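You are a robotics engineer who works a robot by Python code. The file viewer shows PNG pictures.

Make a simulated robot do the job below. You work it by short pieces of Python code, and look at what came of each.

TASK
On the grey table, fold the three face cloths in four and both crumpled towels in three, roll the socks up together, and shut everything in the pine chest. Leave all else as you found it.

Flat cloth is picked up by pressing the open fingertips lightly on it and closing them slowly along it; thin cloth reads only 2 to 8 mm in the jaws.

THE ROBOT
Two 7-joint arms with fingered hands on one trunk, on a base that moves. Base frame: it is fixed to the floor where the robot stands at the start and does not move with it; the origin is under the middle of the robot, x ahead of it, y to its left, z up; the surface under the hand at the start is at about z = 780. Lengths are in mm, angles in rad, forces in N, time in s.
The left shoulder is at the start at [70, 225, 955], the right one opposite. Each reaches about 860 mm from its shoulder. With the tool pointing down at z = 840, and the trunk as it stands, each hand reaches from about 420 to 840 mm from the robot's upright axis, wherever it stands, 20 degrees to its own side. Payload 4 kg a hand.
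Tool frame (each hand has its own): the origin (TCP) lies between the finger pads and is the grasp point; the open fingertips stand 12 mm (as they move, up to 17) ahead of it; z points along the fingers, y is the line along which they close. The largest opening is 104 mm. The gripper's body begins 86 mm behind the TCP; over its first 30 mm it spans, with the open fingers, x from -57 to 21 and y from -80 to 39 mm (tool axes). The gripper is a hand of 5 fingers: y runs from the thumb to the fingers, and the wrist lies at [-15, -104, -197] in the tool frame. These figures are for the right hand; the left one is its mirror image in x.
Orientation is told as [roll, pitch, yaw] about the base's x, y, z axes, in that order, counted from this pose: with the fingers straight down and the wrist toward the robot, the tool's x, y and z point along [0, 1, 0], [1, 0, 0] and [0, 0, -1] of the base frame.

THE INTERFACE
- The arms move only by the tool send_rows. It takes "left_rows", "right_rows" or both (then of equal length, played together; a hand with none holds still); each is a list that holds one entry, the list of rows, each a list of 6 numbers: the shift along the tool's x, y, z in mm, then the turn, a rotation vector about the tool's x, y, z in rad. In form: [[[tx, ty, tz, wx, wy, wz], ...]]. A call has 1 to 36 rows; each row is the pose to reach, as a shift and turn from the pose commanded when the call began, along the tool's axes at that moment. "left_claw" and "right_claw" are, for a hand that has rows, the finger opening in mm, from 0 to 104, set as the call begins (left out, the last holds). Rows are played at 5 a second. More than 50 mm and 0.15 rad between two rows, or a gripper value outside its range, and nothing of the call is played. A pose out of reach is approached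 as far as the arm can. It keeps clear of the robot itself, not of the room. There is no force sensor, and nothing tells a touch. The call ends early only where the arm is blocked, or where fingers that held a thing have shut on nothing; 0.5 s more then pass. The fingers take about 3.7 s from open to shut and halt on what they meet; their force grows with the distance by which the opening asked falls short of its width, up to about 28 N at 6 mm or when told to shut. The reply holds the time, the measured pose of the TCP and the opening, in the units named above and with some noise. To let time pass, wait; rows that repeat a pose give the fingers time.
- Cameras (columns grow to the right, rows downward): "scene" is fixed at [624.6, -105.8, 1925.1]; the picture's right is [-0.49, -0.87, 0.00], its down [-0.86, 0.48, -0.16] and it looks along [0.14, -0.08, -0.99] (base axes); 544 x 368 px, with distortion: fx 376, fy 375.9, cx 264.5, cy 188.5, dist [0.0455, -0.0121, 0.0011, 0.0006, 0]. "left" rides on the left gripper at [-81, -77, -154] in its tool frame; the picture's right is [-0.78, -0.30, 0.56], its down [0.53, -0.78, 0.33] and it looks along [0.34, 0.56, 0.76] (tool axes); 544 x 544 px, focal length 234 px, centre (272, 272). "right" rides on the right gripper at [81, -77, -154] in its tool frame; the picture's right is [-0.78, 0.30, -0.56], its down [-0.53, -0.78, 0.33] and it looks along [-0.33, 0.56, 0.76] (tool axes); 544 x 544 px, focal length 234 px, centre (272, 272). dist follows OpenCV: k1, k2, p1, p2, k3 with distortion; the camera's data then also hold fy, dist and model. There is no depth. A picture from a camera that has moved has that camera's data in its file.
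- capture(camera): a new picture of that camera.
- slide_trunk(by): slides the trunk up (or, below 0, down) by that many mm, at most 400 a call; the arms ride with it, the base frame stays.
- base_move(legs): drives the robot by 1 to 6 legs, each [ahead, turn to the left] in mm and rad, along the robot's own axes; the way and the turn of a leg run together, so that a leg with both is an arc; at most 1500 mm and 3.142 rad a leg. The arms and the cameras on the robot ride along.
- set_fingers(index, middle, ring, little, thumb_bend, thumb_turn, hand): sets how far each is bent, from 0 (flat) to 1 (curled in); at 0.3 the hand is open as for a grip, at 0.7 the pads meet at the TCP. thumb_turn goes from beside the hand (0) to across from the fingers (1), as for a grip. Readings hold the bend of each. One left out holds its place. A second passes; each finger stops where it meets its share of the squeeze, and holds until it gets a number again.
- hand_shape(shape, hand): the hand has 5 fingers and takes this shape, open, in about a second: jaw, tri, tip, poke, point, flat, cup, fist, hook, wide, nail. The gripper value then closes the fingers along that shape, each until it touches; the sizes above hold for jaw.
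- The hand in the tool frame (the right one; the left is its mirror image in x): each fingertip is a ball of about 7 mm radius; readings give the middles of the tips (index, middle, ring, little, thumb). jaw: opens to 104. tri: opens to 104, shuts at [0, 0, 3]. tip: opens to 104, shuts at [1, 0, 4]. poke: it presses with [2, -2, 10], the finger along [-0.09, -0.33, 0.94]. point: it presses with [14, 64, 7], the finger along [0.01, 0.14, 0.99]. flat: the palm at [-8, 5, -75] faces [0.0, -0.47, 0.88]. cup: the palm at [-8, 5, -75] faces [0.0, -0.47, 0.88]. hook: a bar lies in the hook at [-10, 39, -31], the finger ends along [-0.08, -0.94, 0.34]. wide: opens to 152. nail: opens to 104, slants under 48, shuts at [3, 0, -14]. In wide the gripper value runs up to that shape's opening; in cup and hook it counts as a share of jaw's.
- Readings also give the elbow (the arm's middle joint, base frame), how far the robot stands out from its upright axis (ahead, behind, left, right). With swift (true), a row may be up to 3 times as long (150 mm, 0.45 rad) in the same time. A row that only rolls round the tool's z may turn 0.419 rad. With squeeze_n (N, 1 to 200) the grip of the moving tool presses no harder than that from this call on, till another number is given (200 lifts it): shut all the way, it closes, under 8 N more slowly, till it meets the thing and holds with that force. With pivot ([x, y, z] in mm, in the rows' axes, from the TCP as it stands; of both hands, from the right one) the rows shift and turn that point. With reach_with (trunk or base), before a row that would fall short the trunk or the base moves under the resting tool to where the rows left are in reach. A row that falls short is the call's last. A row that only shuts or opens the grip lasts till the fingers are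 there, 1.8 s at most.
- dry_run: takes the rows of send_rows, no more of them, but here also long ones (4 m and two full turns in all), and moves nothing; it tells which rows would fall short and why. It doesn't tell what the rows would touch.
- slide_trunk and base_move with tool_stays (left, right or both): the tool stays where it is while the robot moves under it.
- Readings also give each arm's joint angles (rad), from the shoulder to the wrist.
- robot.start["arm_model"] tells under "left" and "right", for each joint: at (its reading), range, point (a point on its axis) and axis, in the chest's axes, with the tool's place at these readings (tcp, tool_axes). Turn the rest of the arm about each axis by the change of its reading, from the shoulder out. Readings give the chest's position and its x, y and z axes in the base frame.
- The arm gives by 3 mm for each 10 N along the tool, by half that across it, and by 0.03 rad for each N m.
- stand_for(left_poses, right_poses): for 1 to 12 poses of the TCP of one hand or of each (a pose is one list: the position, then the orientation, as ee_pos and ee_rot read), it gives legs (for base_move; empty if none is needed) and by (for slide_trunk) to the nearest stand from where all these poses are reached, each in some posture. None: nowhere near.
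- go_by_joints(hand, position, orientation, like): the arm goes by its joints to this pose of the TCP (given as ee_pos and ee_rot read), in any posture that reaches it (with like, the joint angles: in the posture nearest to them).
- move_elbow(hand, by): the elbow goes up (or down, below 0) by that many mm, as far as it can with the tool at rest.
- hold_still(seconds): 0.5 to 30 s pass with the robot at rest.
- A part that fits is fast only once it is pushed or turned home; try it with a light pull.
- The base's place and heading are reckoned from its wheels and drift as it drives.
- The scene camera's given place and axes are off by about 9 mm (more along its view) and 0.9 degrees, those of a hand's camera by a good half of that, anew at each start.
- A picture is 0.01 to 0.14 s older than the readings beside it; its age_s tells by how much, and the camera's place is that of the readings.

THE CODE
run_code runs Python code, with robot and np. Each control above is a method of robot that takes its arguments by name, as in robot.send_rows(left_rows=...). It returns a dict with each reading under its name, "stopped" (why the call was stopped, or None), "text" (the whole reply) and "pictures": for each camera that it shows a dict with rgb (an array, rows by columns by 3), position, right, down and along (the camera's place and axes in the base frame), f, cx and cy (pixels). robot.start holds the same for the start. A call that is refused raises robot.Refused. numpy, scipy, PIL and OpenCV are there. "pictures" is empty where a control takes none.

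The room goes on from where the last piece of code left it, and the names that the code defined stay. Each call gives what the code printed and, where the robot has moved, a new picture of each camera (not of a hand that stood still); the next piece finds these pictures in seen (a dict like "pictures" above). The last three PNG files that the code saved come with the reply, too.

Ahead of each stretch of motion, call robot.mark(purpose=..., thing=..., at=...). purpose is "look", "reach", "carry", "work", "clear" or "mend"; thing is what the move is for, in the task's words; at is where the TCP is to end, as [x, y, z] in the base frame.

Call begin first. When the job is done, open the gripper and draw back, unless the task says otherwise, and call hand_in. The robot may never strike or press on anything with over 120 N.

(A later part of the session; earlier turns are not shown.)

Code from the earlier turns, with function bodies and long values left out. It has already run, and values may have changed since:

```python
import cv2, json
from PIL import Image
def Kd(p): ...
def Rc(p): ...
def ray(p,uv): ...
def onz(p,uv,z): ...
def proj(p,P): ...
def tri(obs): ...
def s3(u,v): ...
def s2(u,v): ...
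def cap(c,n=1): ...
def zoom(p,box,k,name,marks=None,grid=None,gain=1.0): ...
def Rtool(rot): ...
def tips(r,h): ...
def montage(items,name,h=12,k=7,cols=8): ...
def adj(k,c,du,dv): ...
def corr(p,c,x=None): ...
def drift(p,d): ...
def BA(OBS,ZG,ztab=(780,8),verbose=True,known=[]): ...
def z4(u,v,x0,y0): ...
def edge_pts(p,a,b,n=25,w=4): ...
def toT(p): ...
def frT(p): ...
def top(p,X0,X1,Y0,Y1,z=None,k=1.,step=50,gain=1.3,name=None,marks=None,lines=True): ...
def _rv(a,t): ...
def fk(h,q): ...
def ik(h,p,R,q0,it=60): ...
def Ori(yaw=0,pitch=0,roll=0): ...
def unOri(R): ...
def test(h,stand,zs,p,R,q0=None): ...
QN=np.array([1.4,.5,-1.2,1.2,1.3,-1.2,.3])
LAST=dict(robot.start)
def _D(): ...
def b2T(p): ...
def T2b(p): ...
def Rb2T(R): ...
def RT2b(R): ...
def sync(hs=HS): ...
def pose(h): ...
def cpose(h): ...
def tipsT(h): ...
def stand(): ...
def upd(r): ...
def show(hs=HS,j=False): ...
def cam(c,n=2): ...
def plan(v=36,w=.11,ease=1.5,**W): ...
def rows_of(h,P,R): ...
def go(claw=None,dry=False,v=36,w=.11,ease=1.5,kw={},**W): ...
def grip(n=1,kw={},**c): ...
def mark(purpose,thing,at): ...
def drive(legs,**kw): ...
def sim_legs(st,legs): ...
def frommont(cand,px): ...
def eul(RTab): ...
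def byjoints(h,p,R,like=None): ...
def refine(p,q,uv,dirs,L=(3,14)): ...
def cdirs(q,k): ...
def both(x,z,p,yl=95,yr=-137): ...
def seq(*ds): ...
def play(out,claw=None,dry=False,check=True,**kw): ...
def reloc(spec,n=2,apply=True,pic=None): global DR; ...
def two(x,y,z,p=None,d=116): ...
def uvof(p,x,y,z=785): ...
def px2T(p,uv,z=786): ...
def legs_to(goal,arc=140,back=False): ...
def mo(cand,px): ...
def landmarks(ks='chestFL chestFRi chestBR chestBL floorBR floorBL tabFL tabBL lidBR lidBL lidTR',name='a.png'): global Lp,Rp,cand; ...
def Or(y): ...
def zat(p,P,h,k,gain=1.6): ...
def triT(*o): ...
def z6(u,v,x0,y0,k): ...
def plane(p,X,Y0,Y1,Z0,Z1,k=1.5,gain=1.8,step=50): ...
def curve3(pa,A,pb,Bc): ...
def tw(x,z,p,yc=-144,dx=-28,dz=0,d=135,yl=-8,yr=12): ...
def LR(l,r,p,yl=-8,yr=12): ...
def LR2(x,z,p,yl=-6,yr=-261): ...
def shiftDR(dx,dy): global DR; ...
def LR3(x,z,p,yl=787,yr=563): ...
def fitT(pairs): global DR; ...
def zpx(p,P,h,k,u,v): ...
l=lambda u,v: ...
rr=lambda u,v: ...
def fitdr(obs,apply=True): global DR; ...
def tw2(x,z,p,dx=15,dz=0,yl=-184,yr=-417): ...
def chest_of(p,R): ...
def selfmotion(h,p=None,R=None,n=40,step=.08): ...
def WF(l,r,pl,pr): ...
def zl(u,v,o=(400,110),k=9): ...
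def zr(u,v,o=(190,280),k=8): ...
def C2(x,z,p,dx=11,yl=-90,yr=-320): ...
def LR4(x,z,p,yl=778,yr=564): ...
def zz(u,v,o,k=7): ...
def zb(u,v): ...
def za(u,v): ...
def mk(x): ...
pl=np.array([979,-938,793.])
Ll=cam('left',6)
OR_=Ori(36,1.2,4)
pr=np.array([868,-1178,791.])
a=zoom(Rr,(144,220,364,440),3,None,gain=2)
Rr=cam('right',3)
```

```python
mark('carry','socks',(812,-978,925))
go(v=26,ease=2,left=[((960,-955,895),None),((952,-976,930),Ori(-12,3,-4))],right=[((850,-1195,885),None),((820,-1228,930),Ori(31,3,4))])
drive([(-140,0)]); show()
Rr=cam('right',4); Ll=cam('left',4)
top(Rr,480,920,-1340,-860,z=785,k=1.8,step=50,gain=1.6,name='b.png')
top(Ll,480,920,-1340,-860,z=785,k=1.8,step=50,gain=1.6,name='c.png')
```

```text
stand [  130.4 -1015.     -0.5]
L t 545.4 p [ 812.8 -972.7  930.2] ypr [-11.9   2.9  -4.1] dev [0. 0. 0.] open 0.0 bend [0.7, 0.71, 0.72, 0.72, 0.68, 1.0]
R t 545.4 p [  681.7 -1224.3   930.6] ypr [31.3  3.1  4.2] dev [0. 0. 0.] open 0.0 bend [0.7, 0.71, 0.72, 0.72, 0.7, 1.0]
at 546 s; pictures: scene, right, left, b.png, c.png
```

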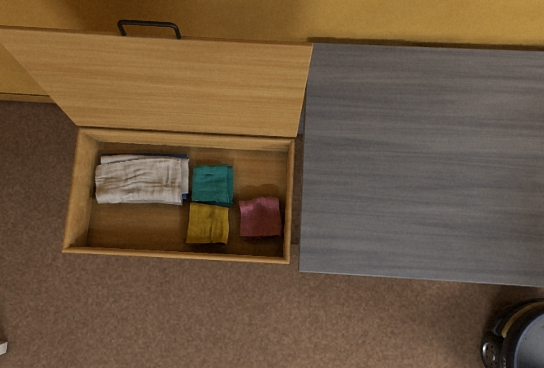

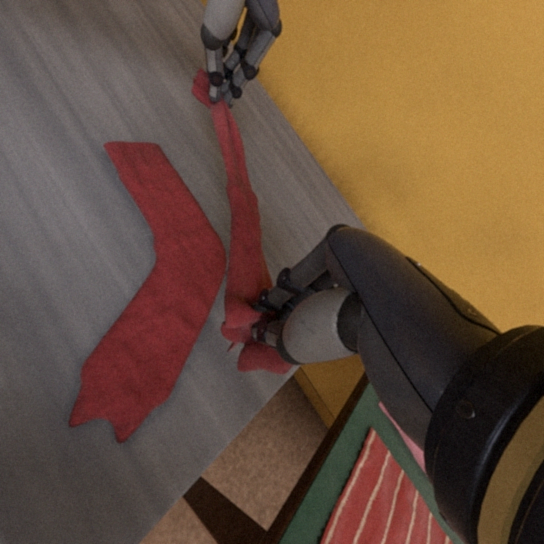

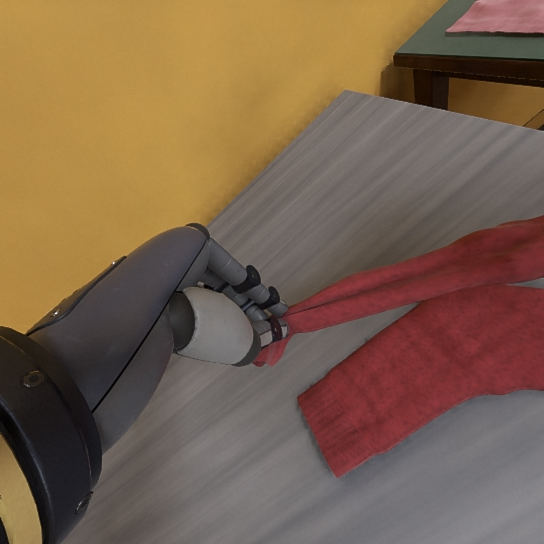

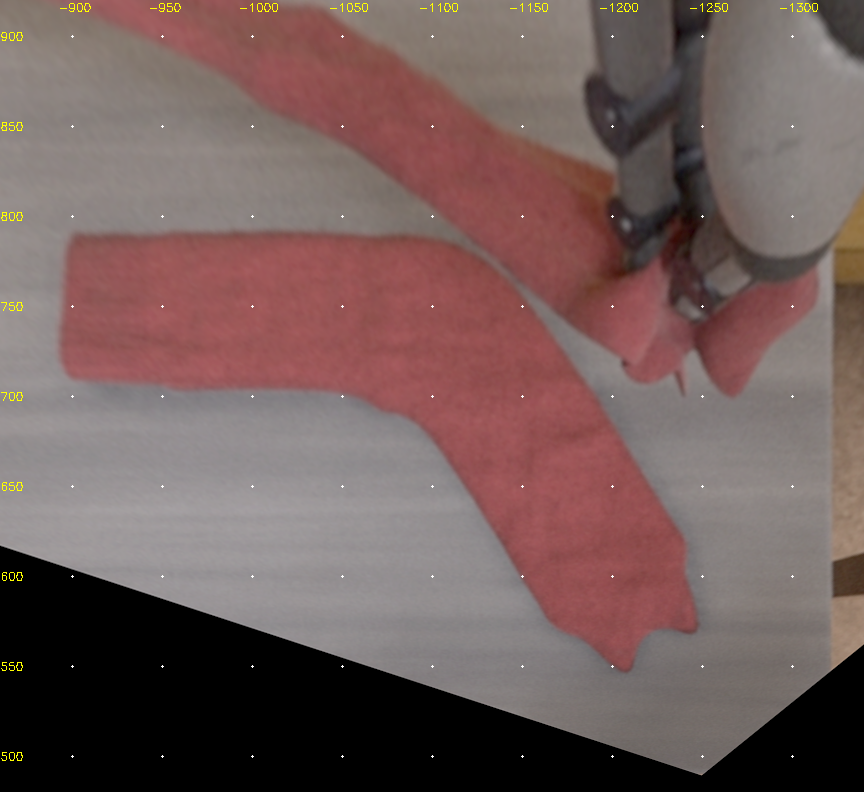

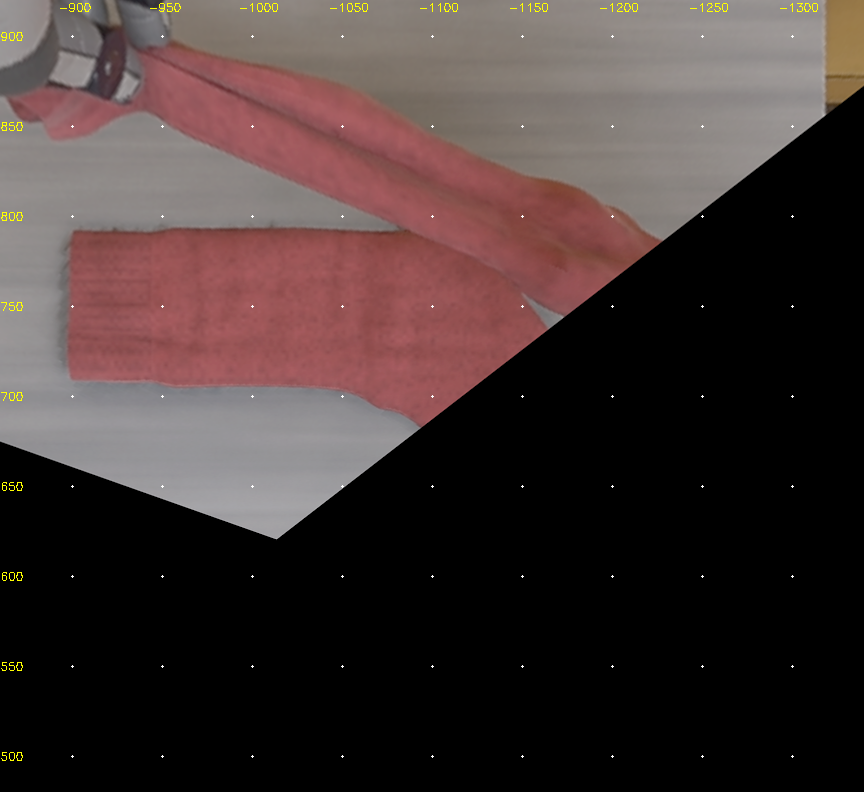

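```python
mark('carry','socks',(748,-942,803))
go(v=18,ease=2,left=[((802,-975,872),Ori(-12,3,-4)),((775,-957,830),None),((748,-942,803),Ori(-12,3,-4))],right=[((684,-1206,872),Ori(31,3,4)),((655,-1193,832),None),((626,-1183,805),Ori(32,3,4))]); show()
Rr=cam('right',4); Ll=cam('left',4)
top(Rr,480,920,-1340,-860,z=788,k=1.8,step=50,gain=1.6,name='b.png')
top(Ll,480,920,-1340,-860,z=788,k=1.8,step=50,gain=1.6,name='c.png')
```

```text
L t 548.1 p [ 748.5 -942.4  802.3] ypr [-11.9   2.9  -4.1] dev [ 0.5 -0.4 -0.7] open 0.0 bend [0.7, 0.71, 0.72, 0.72, 0.68, 1.0]
R t 548.1 p [  627.  -1182.6   804.8] ypr [31.8  3.1  4.1] dev [ 1.   0.4 -0.2] open 0.0 bend [0.7, 0.71, 0.72, 0.72, 0.7, 1.0]
at 549 s; pictures: scene, right, left, b.png, c.png
```

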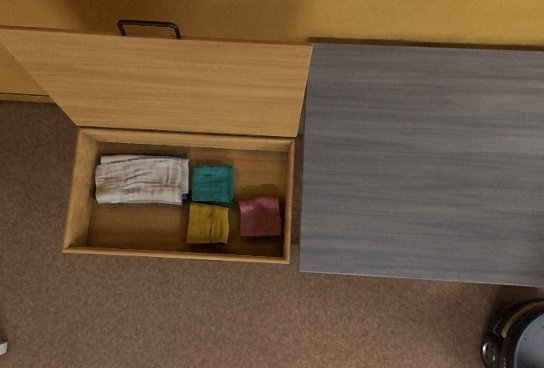

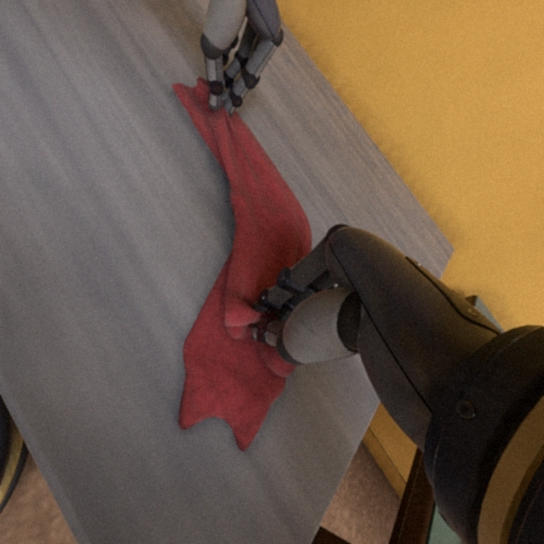

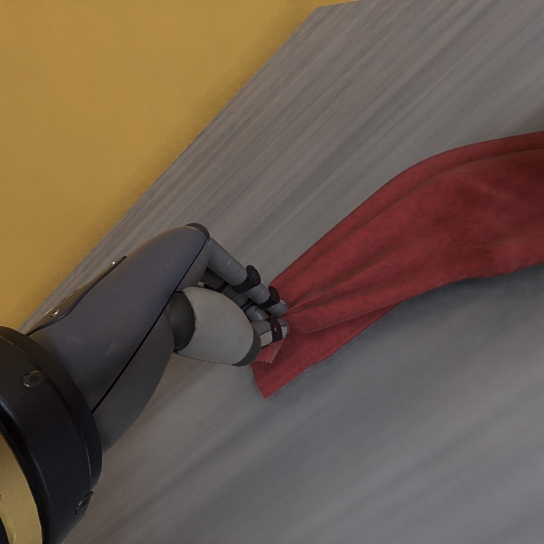

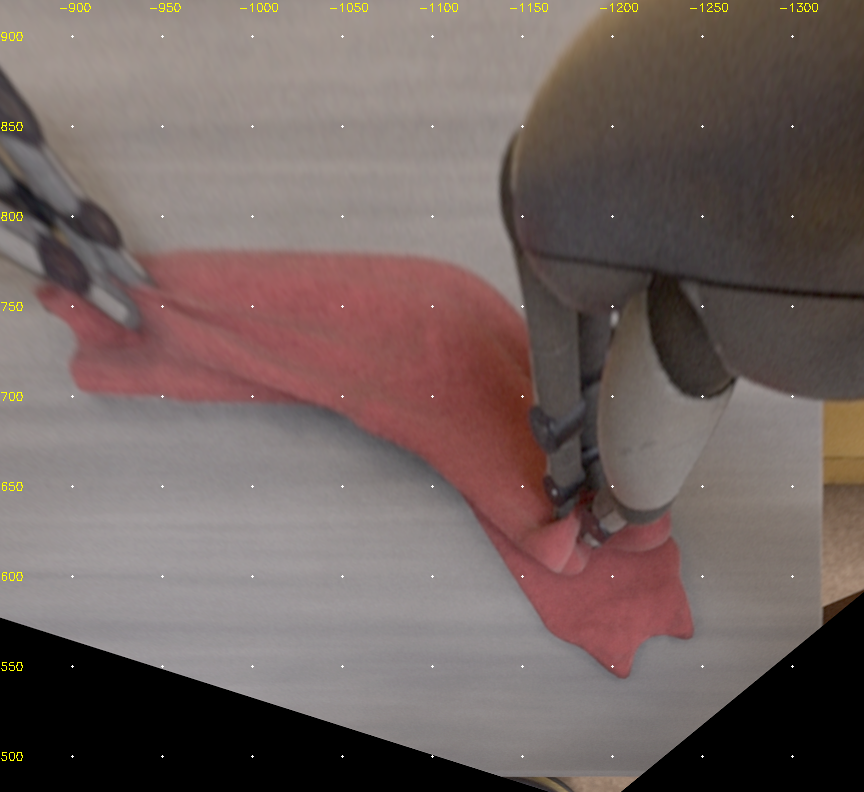

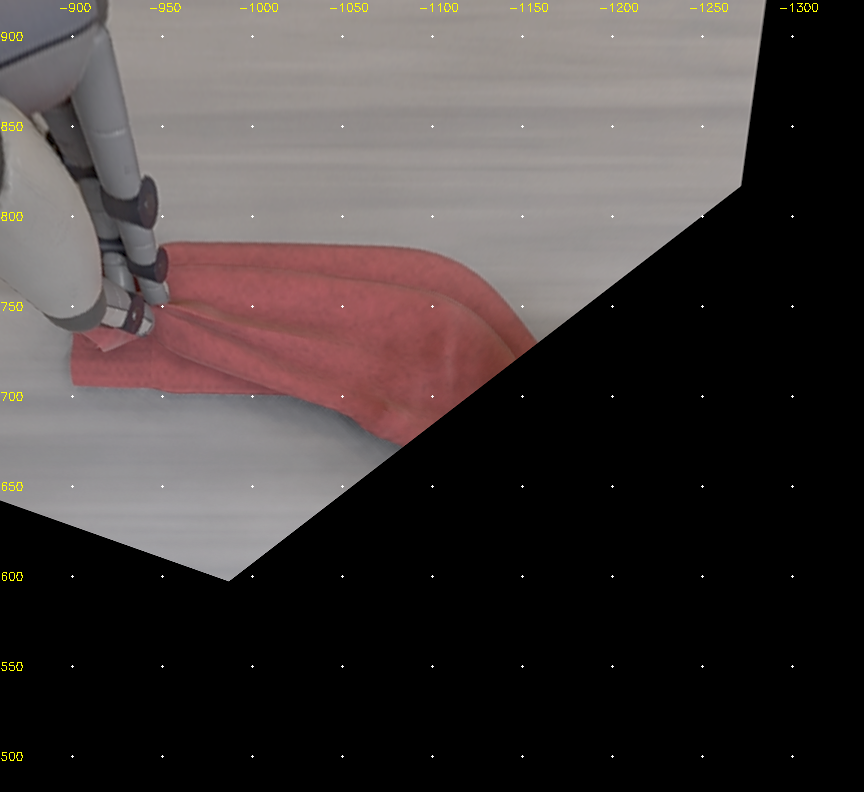

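```python
mark('clear','socks',(615,-1192,860))
go(ease=.3,left=[((748,-942,798),None)],right=[((622,-1186,799),None)])
grip(n=3,left=50,right=60)
go(v=24,ease=1.5,left=[((748,-942,835),None),((720,-960,900),Ori(-20,3,-4))],right=[((620,-1188,835),None),((600,-1200,868),Ori(32,8,4))]); show(j=True)
Rr=cam('right',6); Ll=cam('left',6)
top(Rr,480,860,-1340,-860,z=788,k=1.8,step=50,gain=1.9,name='b.png')
top(Ll,480,860,-1340,-860,z=788,k=1.8,step=50,gain=1.7,name='c.png')
```

```text
L t 552.9 p [ 720.5 -960.1  899.7] ypr [-20.1   3.1  -3.9] dev [ 0.5 -0.1 -0.3] open 50.3 bend [0.51, 0.51, 0.51, 0.51, 0.5, 1.0] q [0.99, 0.393, -0.768, 1.763, 0.705, -1.529, 0.571]
R t 552.9 p [  601.  -1199.9   867.6] ypr [32.1  7.9  4. ] dev [ 1.   0.1 -0.4] open 59.2 bend [0.47, 0.47, 0.47, 0.47, 0.48, 1.0] q [1.307, 1.21, -1.417, 2.227, 1.089, -0.833, 0.604]
at 553 s; pictures: scene, right, left, b.png, c.png
```

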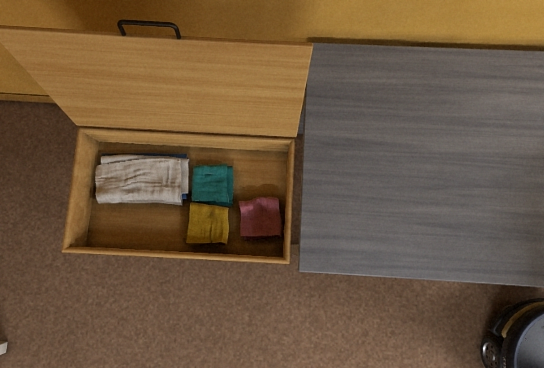

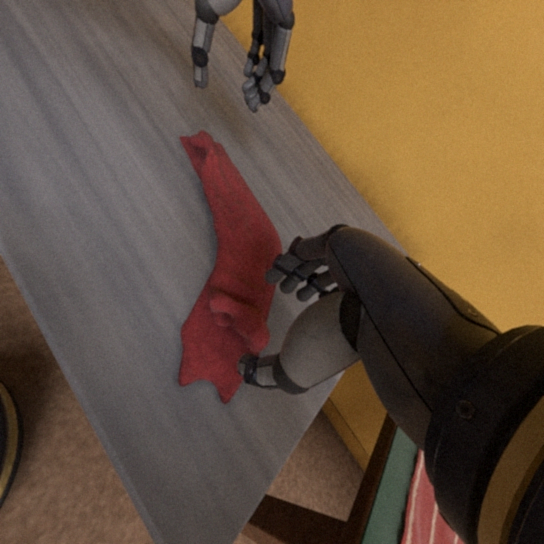

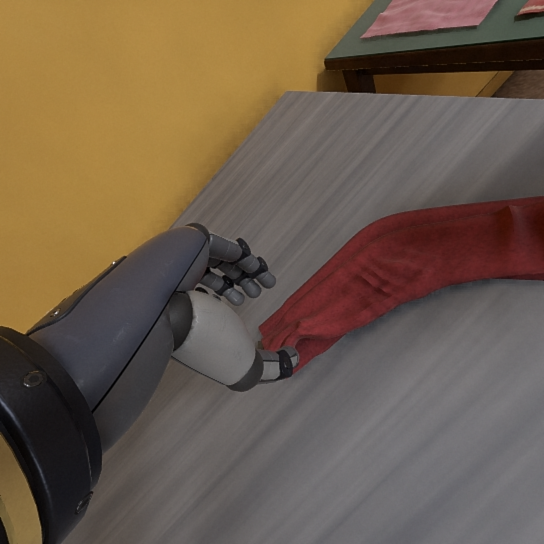

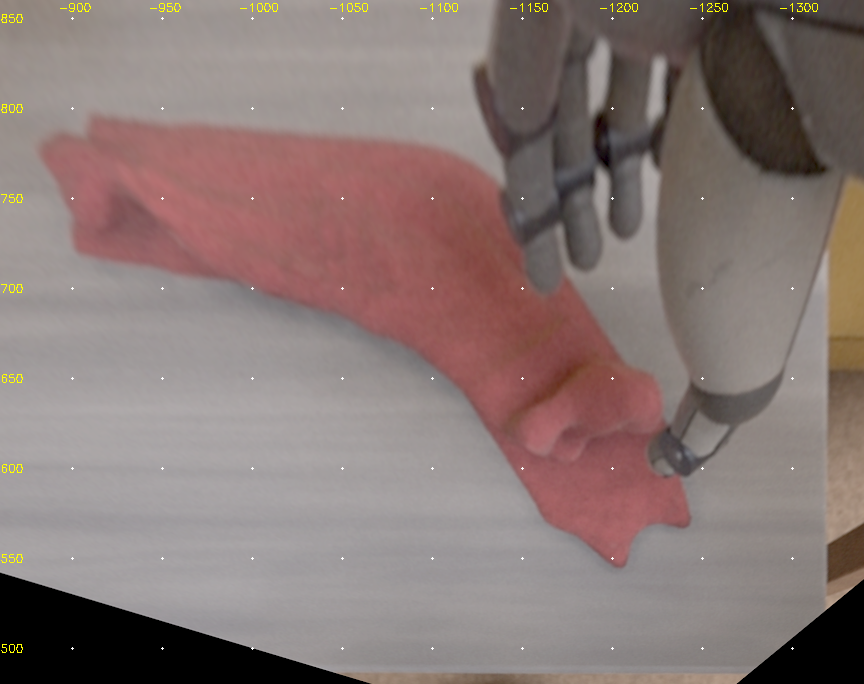

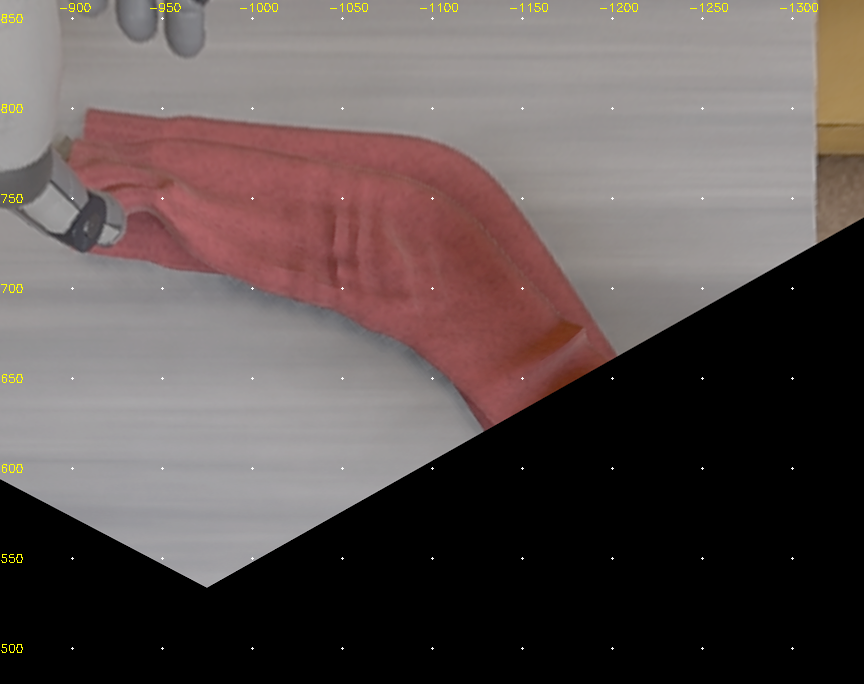

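```python
Rr=cam('right',14); Ll=cam('left',10)
def red(p,box,k,lo=None,hi=None):
    x0,y0,x1,y1=box; c=p['rgb'][y0:y1,x0:x1].astype(np.float32); c=cv2.resize(c,None,fx=k,fy=k,interpolation=cv2.INTER_CUBIC)
    m=c[...,0]>1.5*c[...,1]; v=c[...,0][m]; lo=np.percentile(v,.5)*.8; hi=np.percentile(v,99.8)*1.05
    return np.clip((c-lo*np.array([1,.3,.3]))/(hi-lo)*255,0,255).astype(np.uint8)
Image.fromarray(red(Rr,(165,260,295,410),7)).save('a.png')
Image.fromarray(red(Ll,(240,180,544,390),4)).save('b.png')
Image.fromarray(red(Rr,(165,120,295,280),6)).save('c.png')
```

```text
at 553 s; pictures: a.png, b.png, c.png
```

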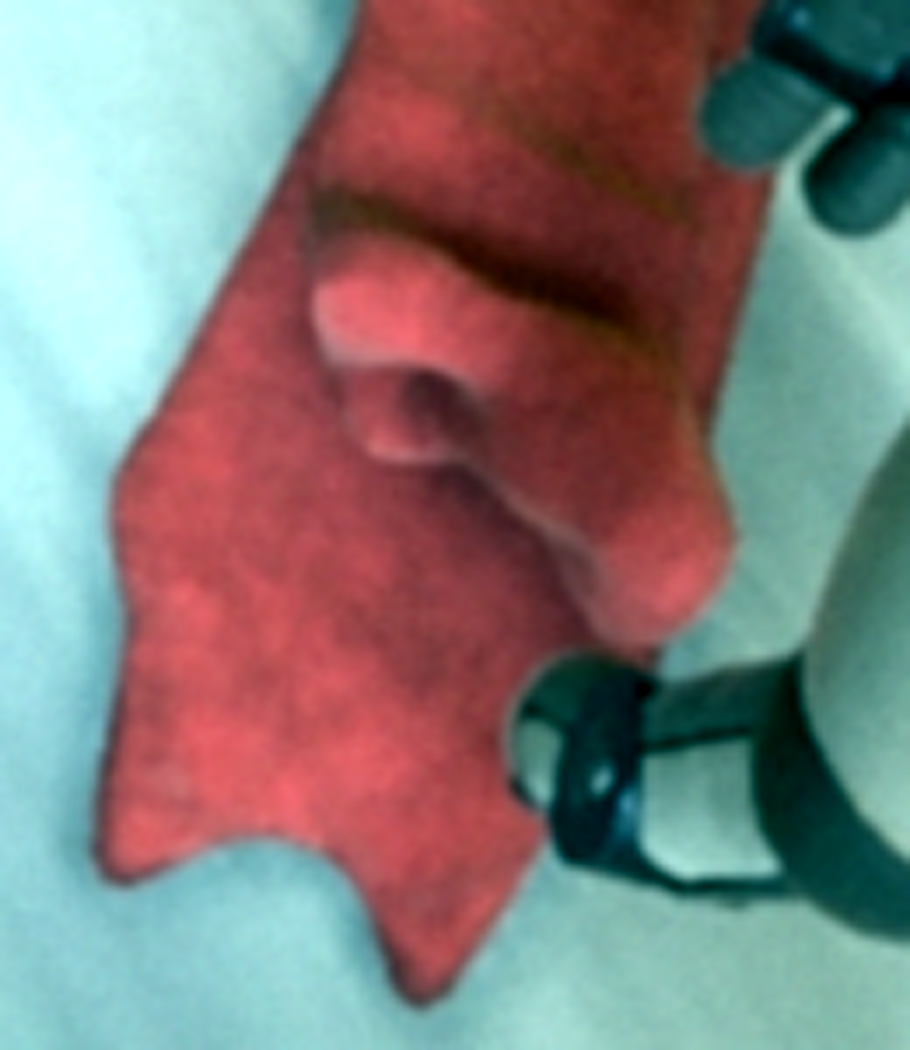

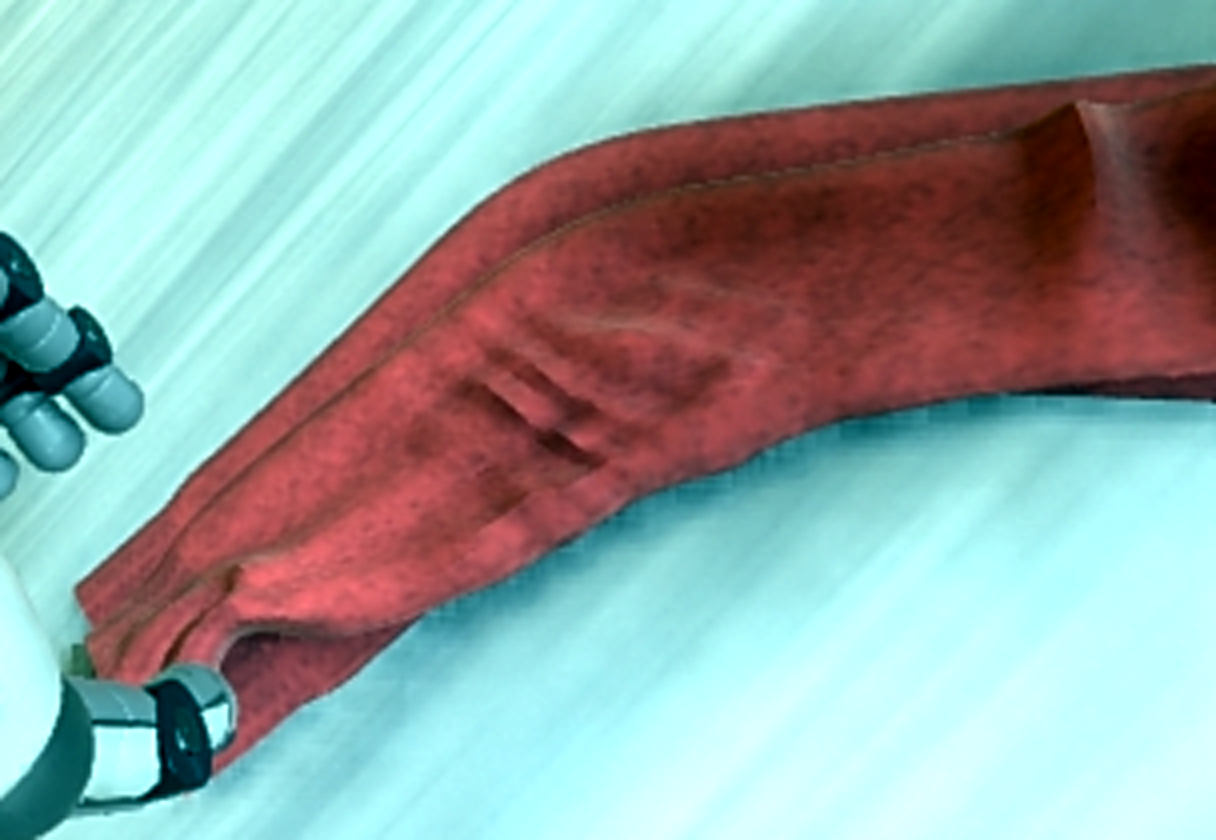

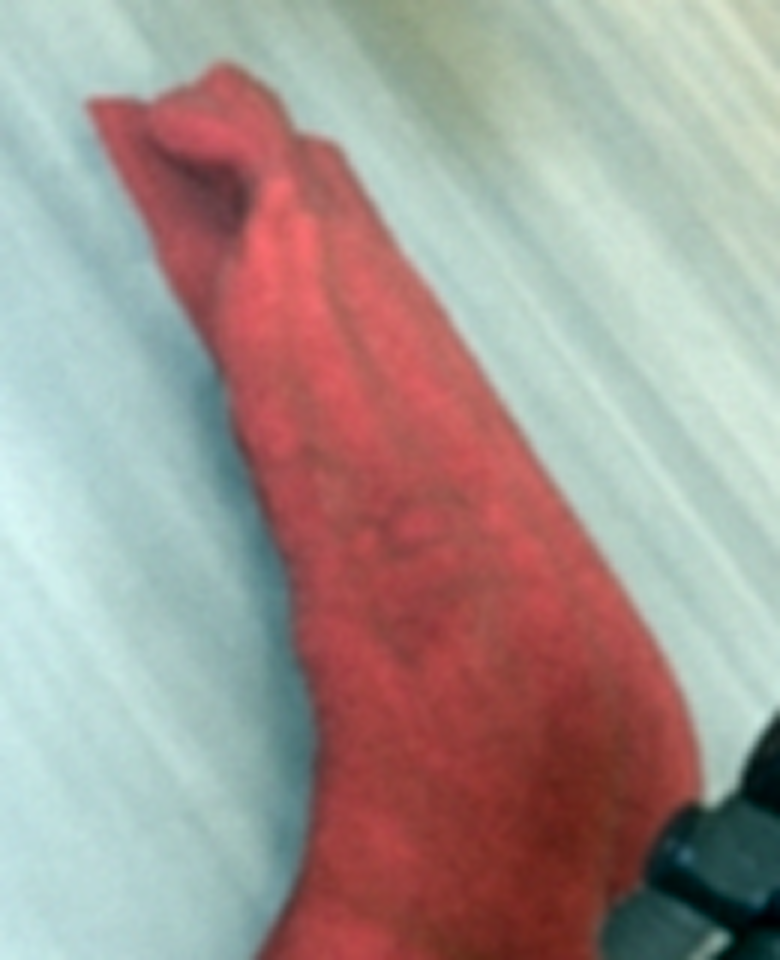

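```python
st=(280,-1015,0)
def sweep(h,st,zs,p,yaw,ps,roll=0):
    out=[];q=np.array(QN,float)
    q,_,_,_=test(h,st,zs,p,Ori(yaw,0,roll),q)
    for side in (sorted([x for x in ps if x<0],reverse=True),[x for x in ps if x>=0]):
        qq=q.copy()
        for pi in side:
            qq,e,mg,Pp=test(h,st,zs,p,Ori(yaw,pi,roll),qq); out.append((pi,round(float(e)),round(float(mg),2),int(Pp[3][2])))
    return sorted(out)
for zs in (1088,1000):
  for yaw in (0,30,60,90):
    for x,y in ((860,-1170),(720,-1170),(780,-1000)):
        print(zs,yaw,(x,y),sweep('right',st,zs,(x,y,805),yaw,[-55,-40,-20,0,25,50]))
```

```text
1088 0 (860, -1170) [(-55, 0, 0.28, 1044), (-40, 0, 0.49, 1053), (-20, 0, 0.65, 1039), (0, 0, 0.67, 999), (25, 0, 0.47, 920), (50, 0, 0.51, 837)]
1088 0 (720, -1170) [(-55, 0, 0.43, 1060), (-40, 0, 0.53, 1062), (-20, 0, 0.4, 1047), (0, 0, 0.16, 1005), (25, 0, 0.04, 888), (50, 0, 0.17, 836)]
1088 0 (780, -1000) [(-55, 0, 0.37, 1044), (-40, 0, 0.52, 1057), (-20, 0, 0.59, 1060), (0, 0, 0.49, 1033), (25, 0, 0.34, 846), (50, 0, 0.55, 768)]
1088 30 (860, -1170) [(-55, 0, 0.27, 1048), (-40, 0, 0.48, 1054), (-20, 0, 0.71, 1026), (0, 0, 0.74, 980), (25, 0, 0.57, 940), (50, 0, 0.62, 853)]
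1088 30 (720, -1170) [(-55, 0, 0.4, 1075), (-40, 0, 0.53, 1066), (-20, 0, 0.43, 1031), (0, 0, 0.22, 988), (25, 0, 0.11, 973), (50, 0, 0.24, 885)]
1088 30 (780, -1000) [(-55, 0, 0.3, 1050), (-40, 0, 0.5, 1058), (-20, 0, 0.67, 1039), (0, 0, 0.58, 982), (25, 0, 0.39, 888), (50, 0, 0.45, 815)]
1088 60 (860, -1170) [(-55, 0, 0.32, 1057), (-40, 0, 0.49, 1056), (-20, 0, 0.7, 1022), (0, 0, 0.92, 971), (25, 0, 0.88, 895), (50, 0, 0.75, 797)]
1088 60 (720, -1170) [(-55, 0, 0.4, 1088), (-40, 0, 0.53, 1069), (-20, 0, 0.49, 1023), (0, 0, 0.37, 987), (25, 0, 0.37, 984), (50, 0, 0.53, 788)]
1088 60 (780, -1000) [(-55, 0, 0.26, 1057), (-40, 0, 0.47, 1060), (-20, 0, 0.71, 1026), (0, 0, 0.69, 963), (25, 0, 0.56, 905), (50, 0, 0.64, 899)]
1088 90 (860, -1170) [(-55, 0, 0.4, 1067), (-40, 0, 0.51, 1058), (-20, 0, 0.62, 1026), (0, 0, 0.67, 978), (25, 0, 0.58, 910), (50, 0, 0.38, 870)]
1088 90 (720, -1170) [(-55, 0, 0.43, 1096), (-40, 0, 0.53, 1071), (-20, 0, 0.56, 1025), (0, 0, 0.58, 978), (25, 0, 0.7, 891), (50, 0, 0.53, 815)]
1088 90 (780, -1000) [(-55, 0, 0.27, 1066), (-40, 0, 0.46, 1062), (-20, 0, 0.69, 1023), (0, 0, 0.85, 963), (25, 0, 0.87, 877), (50, 0, 0.67, 806)]
1000 0 (860, -1170) [(-55, 0, 0.18, 1010), (-40, 0, 0.4, 1022), (-20, 0, 0.58, 1014), (0, 0, 0.63, 984), (25, 0, 0.37, 908), (50, 0, 0.33, 798)]
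1000 0 (720, -1170) [(-55, 0, 0.34, 1030), (-40, 0, 0.46, 1035), (-20, 0, 0.38, 1029), (0, 0, 0.12, 1006), (25, 82, 0.02, 905), (50, 59, 0.02, 761)]
1000 0 (780, -1000) [(-55, 0, 0.29, 1014), (-40, 0, 0.45, 1033), (-20, 0, 0.57, 1047), (0, 0, 0.53, 1045), (25, 0, 0.25, 983), (50, 0, 0.37, 690)]
1000 30 (860, -1170) [(-55, 0, 0.17, 1016), (-40, 0, 0.4, 1024), (-20, 0, 0.63, 999), (0, 0, 0.7, 951), (25, 0, 0.47, 905), (50, 0, 0.45, 824)]
1000 30 (720, -1170) [(-55, 0, 0.32, 1049), (-40, 0, 0.46, 1041), (-20, 0, 0.42, 1009), (0, 0, 0.17, 963), (25, 24, 0.02, 938), (50, 0, 0.03, 903)]
1000 30 (780, -1000) [(-55, 0, 0.22, 1022), (-40, 0, 0.44, 1034), (-20, 0, 0.64, 1024), (0, 0, 0.55, 983), (25, 0, 0.29, 882), (50, 0, 0.26, 775)]
1000 60 (860, -1170) [(-55, 0, 0.24, 1029), (-40, 0, 0.41, 1027), (-20, 0, 0.61, 992), (0, 0, 0.82, 935), (25, 0, 0.79, 855), (50, 0, 0.83, 732)]
1000 60 (720, -1170) [(-55, 0, 0.34, 1066), (-40, 0, 0.47, 1046), (-20, 0, 0.48, 997), (0, 0, 0.33, 946), (25, 0, 0.27, 937), (50, 0, 0.35, 728)]
1000 60 (780, -1000) [(-55, 0, 0.23, 1032), (-40, 0, 0.44, 1036), (-20, 0, 0.66, 1006), (0, 0, 0.66, 946), (25, 0, 0.47, 873), (50, 0, 0.47, 823)]
1000 90 (860, -1170) [(-55, 0, 0.33, 1044), (-40, 0, 0.43, 1031), (-20, 0, 0.54, 994), (0, 0, 0.6, 939), (25, 0, 0.55, 858), (50, 0, 0.43, 796)]
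1000 90 (720, -1170) [(-55, 0, 0.39, 1079), (-40, 0, 0.48, 1050), (-20, 0, 0.54, 996), (0, 0, 0.54, 935), (25, 0, 0.61, 837), (50, 0, 0.56, 741)]
1000 90 (780, -1000) [(-55, 0, 0.28, 1047), (-40, 0, 0.45, 1040), (-20, 0, 0.63, 999), (0, 0, 0.78, 931), (25, 0, 0.82, 831), (50, 0, 0.71, 739)]
at 553 s; pictures: none, as the robot has not moved
```

```python
OR_=Ori(33,2.5,4); pr=np.array([616,-1179,791.5])
mark('reach','socks',pr)
go(v=20,ease=2,claw=dict(right=56),right=[(pr+[0,0,35],OR_),(pr,OR_)],left=[((715,-930,915),None),((700,-880,930),Ori(-30,5,-4))]); show(['right'])
Rr=cam('right',3); a=zoom(Rr,(144,220,364,440),3,None,gain=2)
mark('work','socks',(630,-1170,880))
grip(n=3,right=0); show(['right'])
go(v=18,ease=1.5,right=[(pr+[3,2,35],None),(pr+[18,12,90],Ori(28,-3,3))])
Rr=cam('right',3); Image.fromarray(np.hstack([a,zoom(Rr,(144,220,364,440),3,None,gain=2)])).save('a.png')
```

```text
R t 554.9 p [  617.2 -1178.4   794.2] ypr [33.   2.5  4.1] dev [1.2 0.6 2.7] open 55.8 bend [0.48, 0.49, 0.48, 0.48, 0.49, 1.0]
R t 558.5 p [  617.7 -1178.4   794.7] ypr [33.   2.7  4. ] dev [1.7 0.6 3.2] open 0.0 bend [0.68, 0.71, 0.71, 0.72, 0.68, 1.0]
at 560 s; pictures: scene, right, left, a.png
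```

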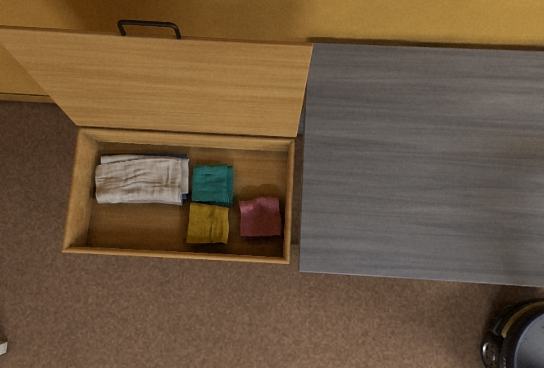

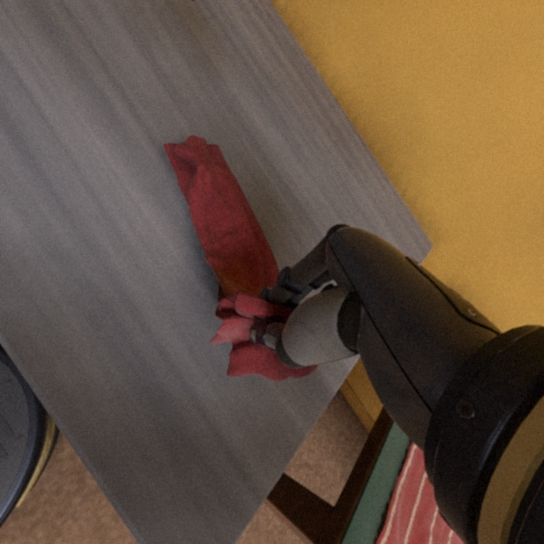

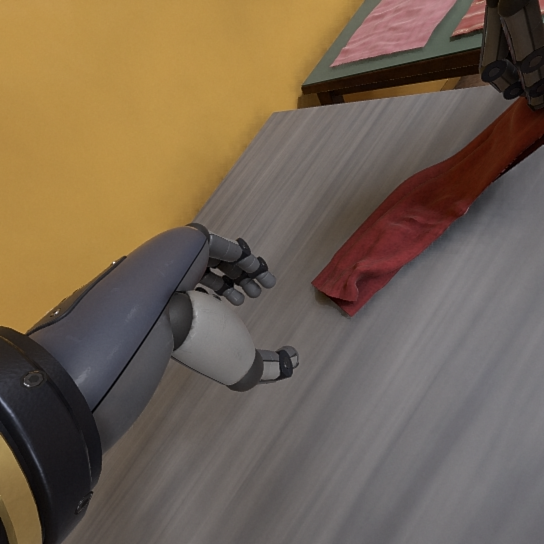

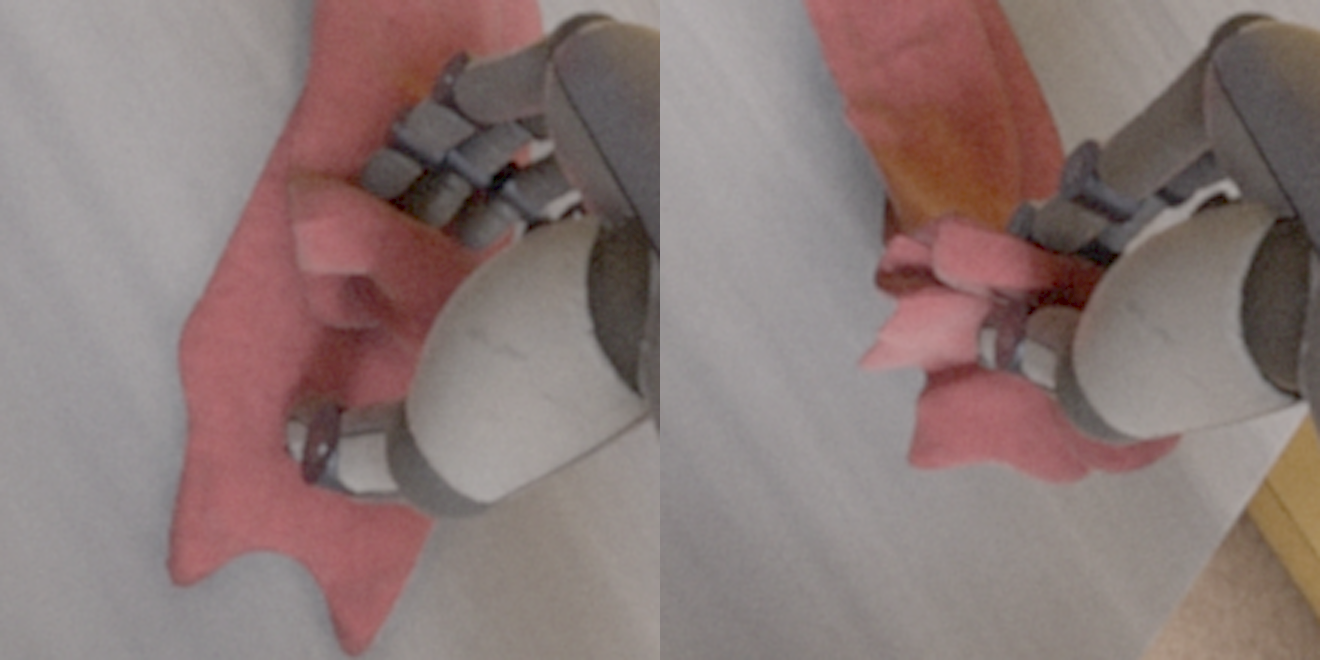

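```python
mark('work','socks',(465,-1150,1090))
W1=dict(right=[((650,-1145,990),Ori(16,-12,2)),((570,-1145,1120),Ori(4,-24,2)),((465,-1150,1120),Ori(0,-32,2))])
if go(dry=True,v=34,**W1): go(v=34,ease=2,**W1)
show(j=True)
```

```text
dry 13 rows: every row is in reach
L t 563.6 p [ 700.8 -880.1  929.4] ypr [-30.1   4.7  -3.9] dev [ 0.8 -0.1 -0.6] open 50.3 bend [0.51, 0.51, 0.51, 0.51, 0.5, 1.0] q [0.946, 0.609, -0.606, 1.857, 0.984, -1.491, 0.309]
R t 563.6 p [  466.3 -1150.4  1119.5] ypr [  0.  -31.9   1.7] dev [ 1.3 -0.4 -0.5] open 0.0 bend [0.69, 0.71, 0.71, 0.72, 0.68, 1.0] q [2.176, 0.745, -1.426, 1.958, 2.136, -1.836, 1.339]
at 564 s; pictures: scene, right
```

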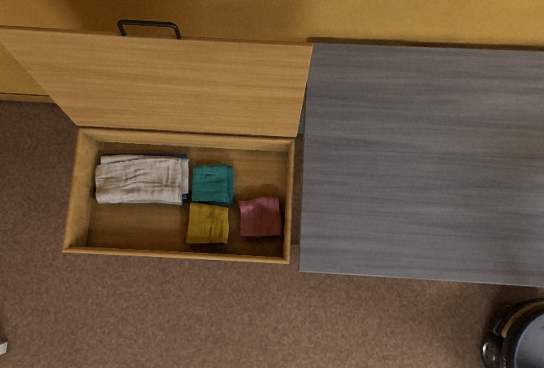

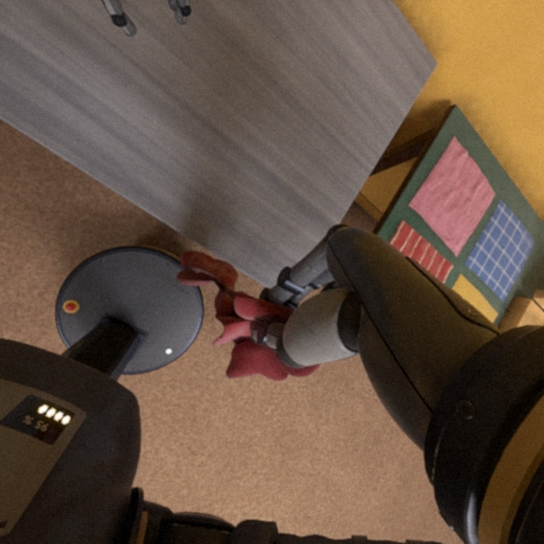

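```python
Rr=cam('right',6)
Image.fromarray(zoom(Rr,(150,220,330,400),5,None,gain=2.0,grid=20)).save('a.png')
for uv in ((185,253),(180,278),(236,270),(130,200),(265,285)): print(uv,px2T(Rr,uv,782).round(),px2T(Rr,uv,850).round(),px2T(Rr,uv,950).round())
print(toT(Rr['position']))
```

```text
(185, 253) [  458. -1063.   782.] [  462. -1065.   850.] [  467. -1068.   950.]
(180, 278) [  409. -1082.   782.] [  419. -1082.   850.] [  434. -1081.   950.]
(236, 270) [  484. -1170.   782.] [  484. -1158.   850.] [  485. -1140.   950.]
(130, 200) [ 489. -930.  782.] [ 488. -950.  850.] [ 488. -979.  950.]
(265, 285) [  490. -1245.   782.] [  490. -1223.   850.] [  489. -1190.   950.]
[  486.1 -1078.1  1292.6]
at 567 s; pictures: a.png
```

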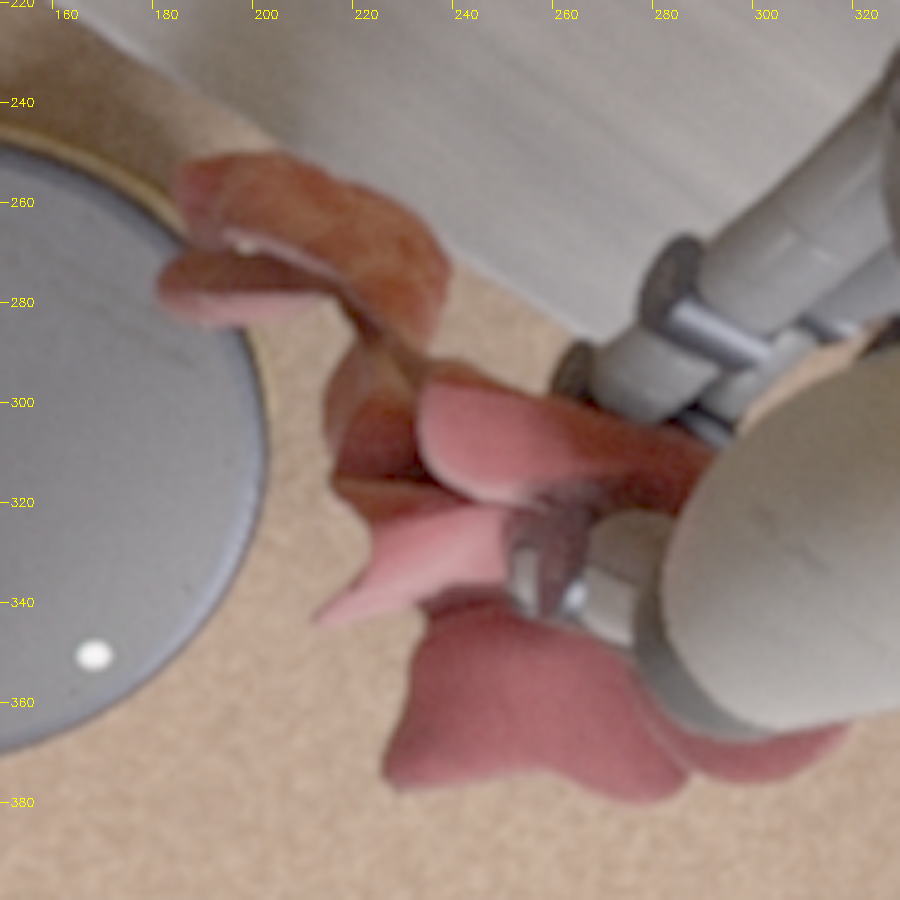

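```python
mark('work','socks',(850,-1160,845))
W1=dict(right=[((462,-1156,1000),Ori(0,-32,2)),((478,-1160,885),Ori(0,-32,2)),((545,-1162,835),Ori(0,-32,2)),((690,-1162,838),Ori(0,-32,2))])
if go(dry=True,v=30,**W1):
    go(v=30,ease=2,**W1); drive([(155,0)])
show(j=True)
Rr=cam('right',6); Ll=cam('left',6)
top(Rr,480,940,-1340,-960,z=788,k=1.8,step=50,gain=1.9,name='b.png')
top(Ll,480,940,-1340,-960,z=788,k=1.8,step=50,gain=1.7,name='c.png')
```

```text
dry 18 rows: every row is in reach
stand [  277.1 -1021.7    -0.3]
L t 573.1 p [ 854.  -881.2  929.9] ypr [-30.1   4.7  -3.9] dev [0. 0. 0.] open 50.3 bend [0.51, 0.51, 0.51, 0.51, 0.5, 1.0] q [0.946, 0.611, -0.607, 1.857, 0.984, -1.491, 0.309]
R t 573.1 p [  844.3 -1163.    837.8] ypr [  0. -32.   2.] dev [0. 0. 0.] open 0.0 bend [0.69, 0.7, 0.71, 0.72, 0.68, 1.0] q [1.621, 0.545, -1.742, 1.391, 1.593, -1.358, 0.86]
at 573 s; pictures: scene, right, left, b.png, c.png
```

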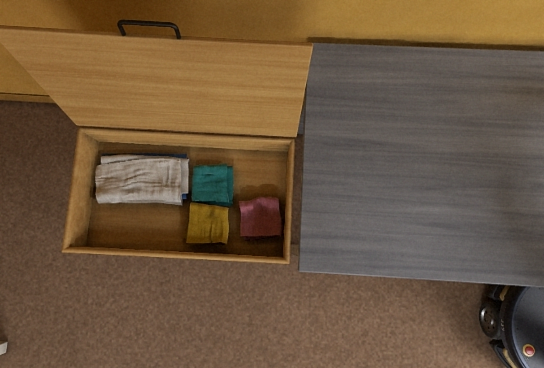

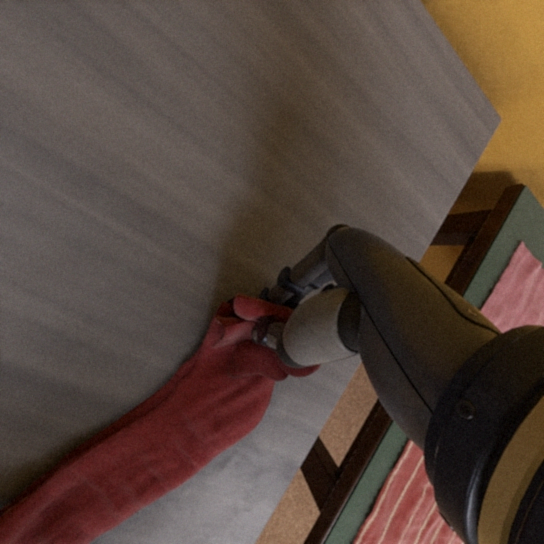

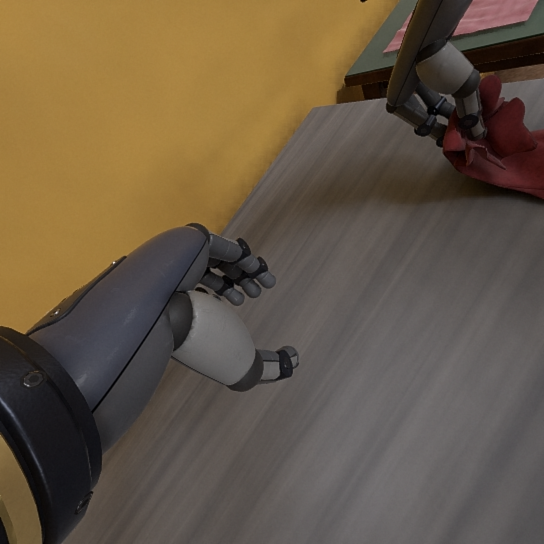

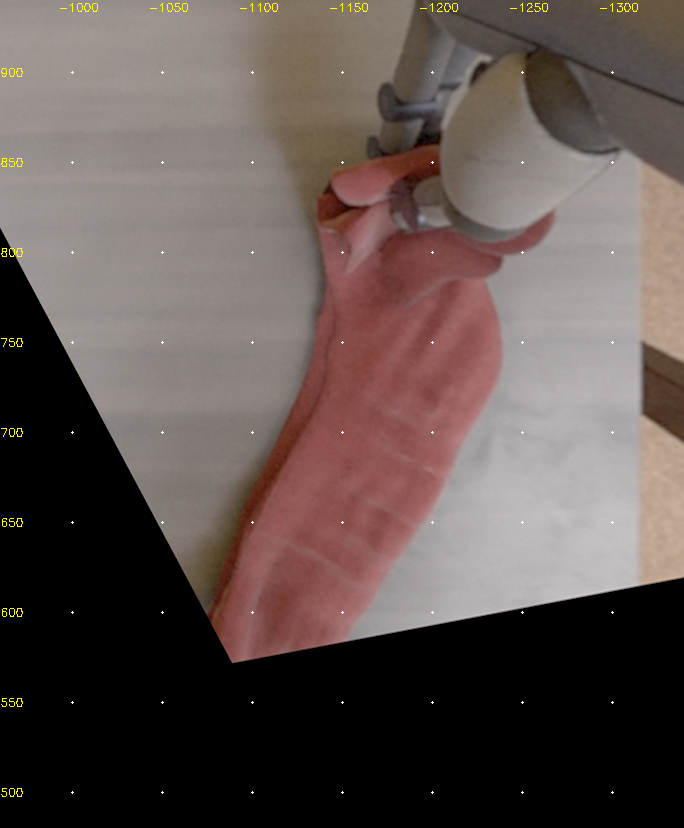

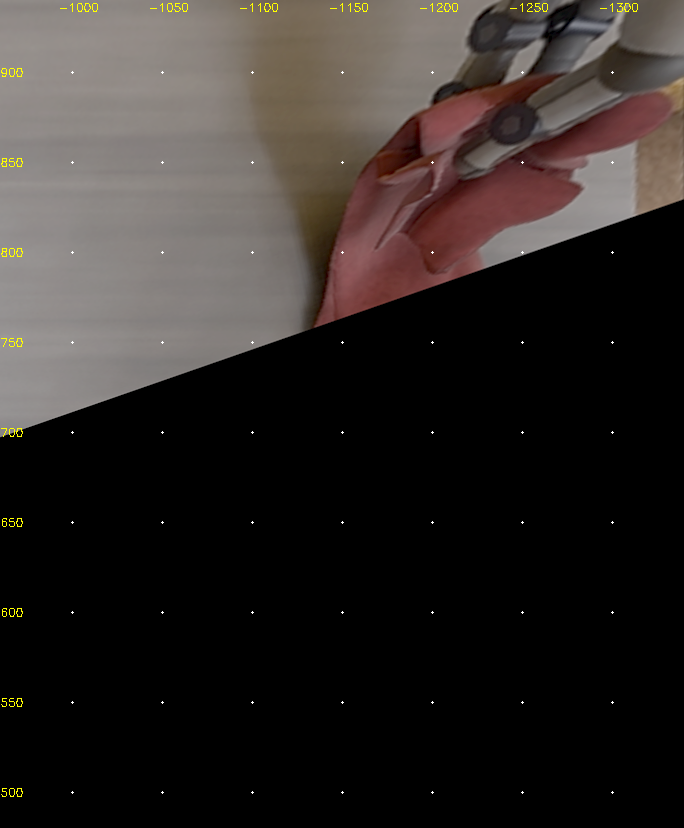

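```python
mark('work','socks',(812,-1172,816))
W1=dict(right=[((850,-1165,852),Ori(-2,8,2)),((840,-1168,850),Ori(-5,44,2)),((812,-1172,818),Ori(-6,46,2))],left=[((780,-900,915),None),((730,-925,900),None),((690,-945,890),Ori(-45,20,-4))])
if go(dry=True,v=20,w=.13,**W1): go(v=20,w=.13,ease=1.5,**W1)
show(j=True); print(toT(LAST['right_elbow']),toT(LAST['left_elbow']))
Rr=cam('right',6); Ll=cam('left',6)
Image.fromarray(np.hstack([zat(Ll,(800,-1170,805),70,5,1.9),zat(Rr,(800,-1170,805),100,3.5,2.1)])).save('a.png')
```

```text
dry 15 rows: every row is in reach
L t 576.5 p [ 691.1 -944.9  890.3] ypr [-44.9  20.2  -4.1] dev [1.1 0.1 0.3] open 50.3 bend [0.51, 0.51, 0.51, 0.51, 0.5, 1.0] q [0.456, 0.777, -0.534, 2.47, 0.85, -1.176, 0.367]
R t 576.5 p [  812.6 -1171.9   817.6] ypr [-6.2 45.9  2.2] dev [ 0.6  0.1 -0.4] open 0.0 bend [0.67, 0.7, 0.71, 0.72, 0.69, 1.0] q [1.283, 0.742, -2.04, 2.175, -0.438, -1.623, 1.997]
[  546.2 -1452.3  1007. ] [ 434.7 -567.   879. ]
at 577 s; pictures: scene, right, left, a.png
```

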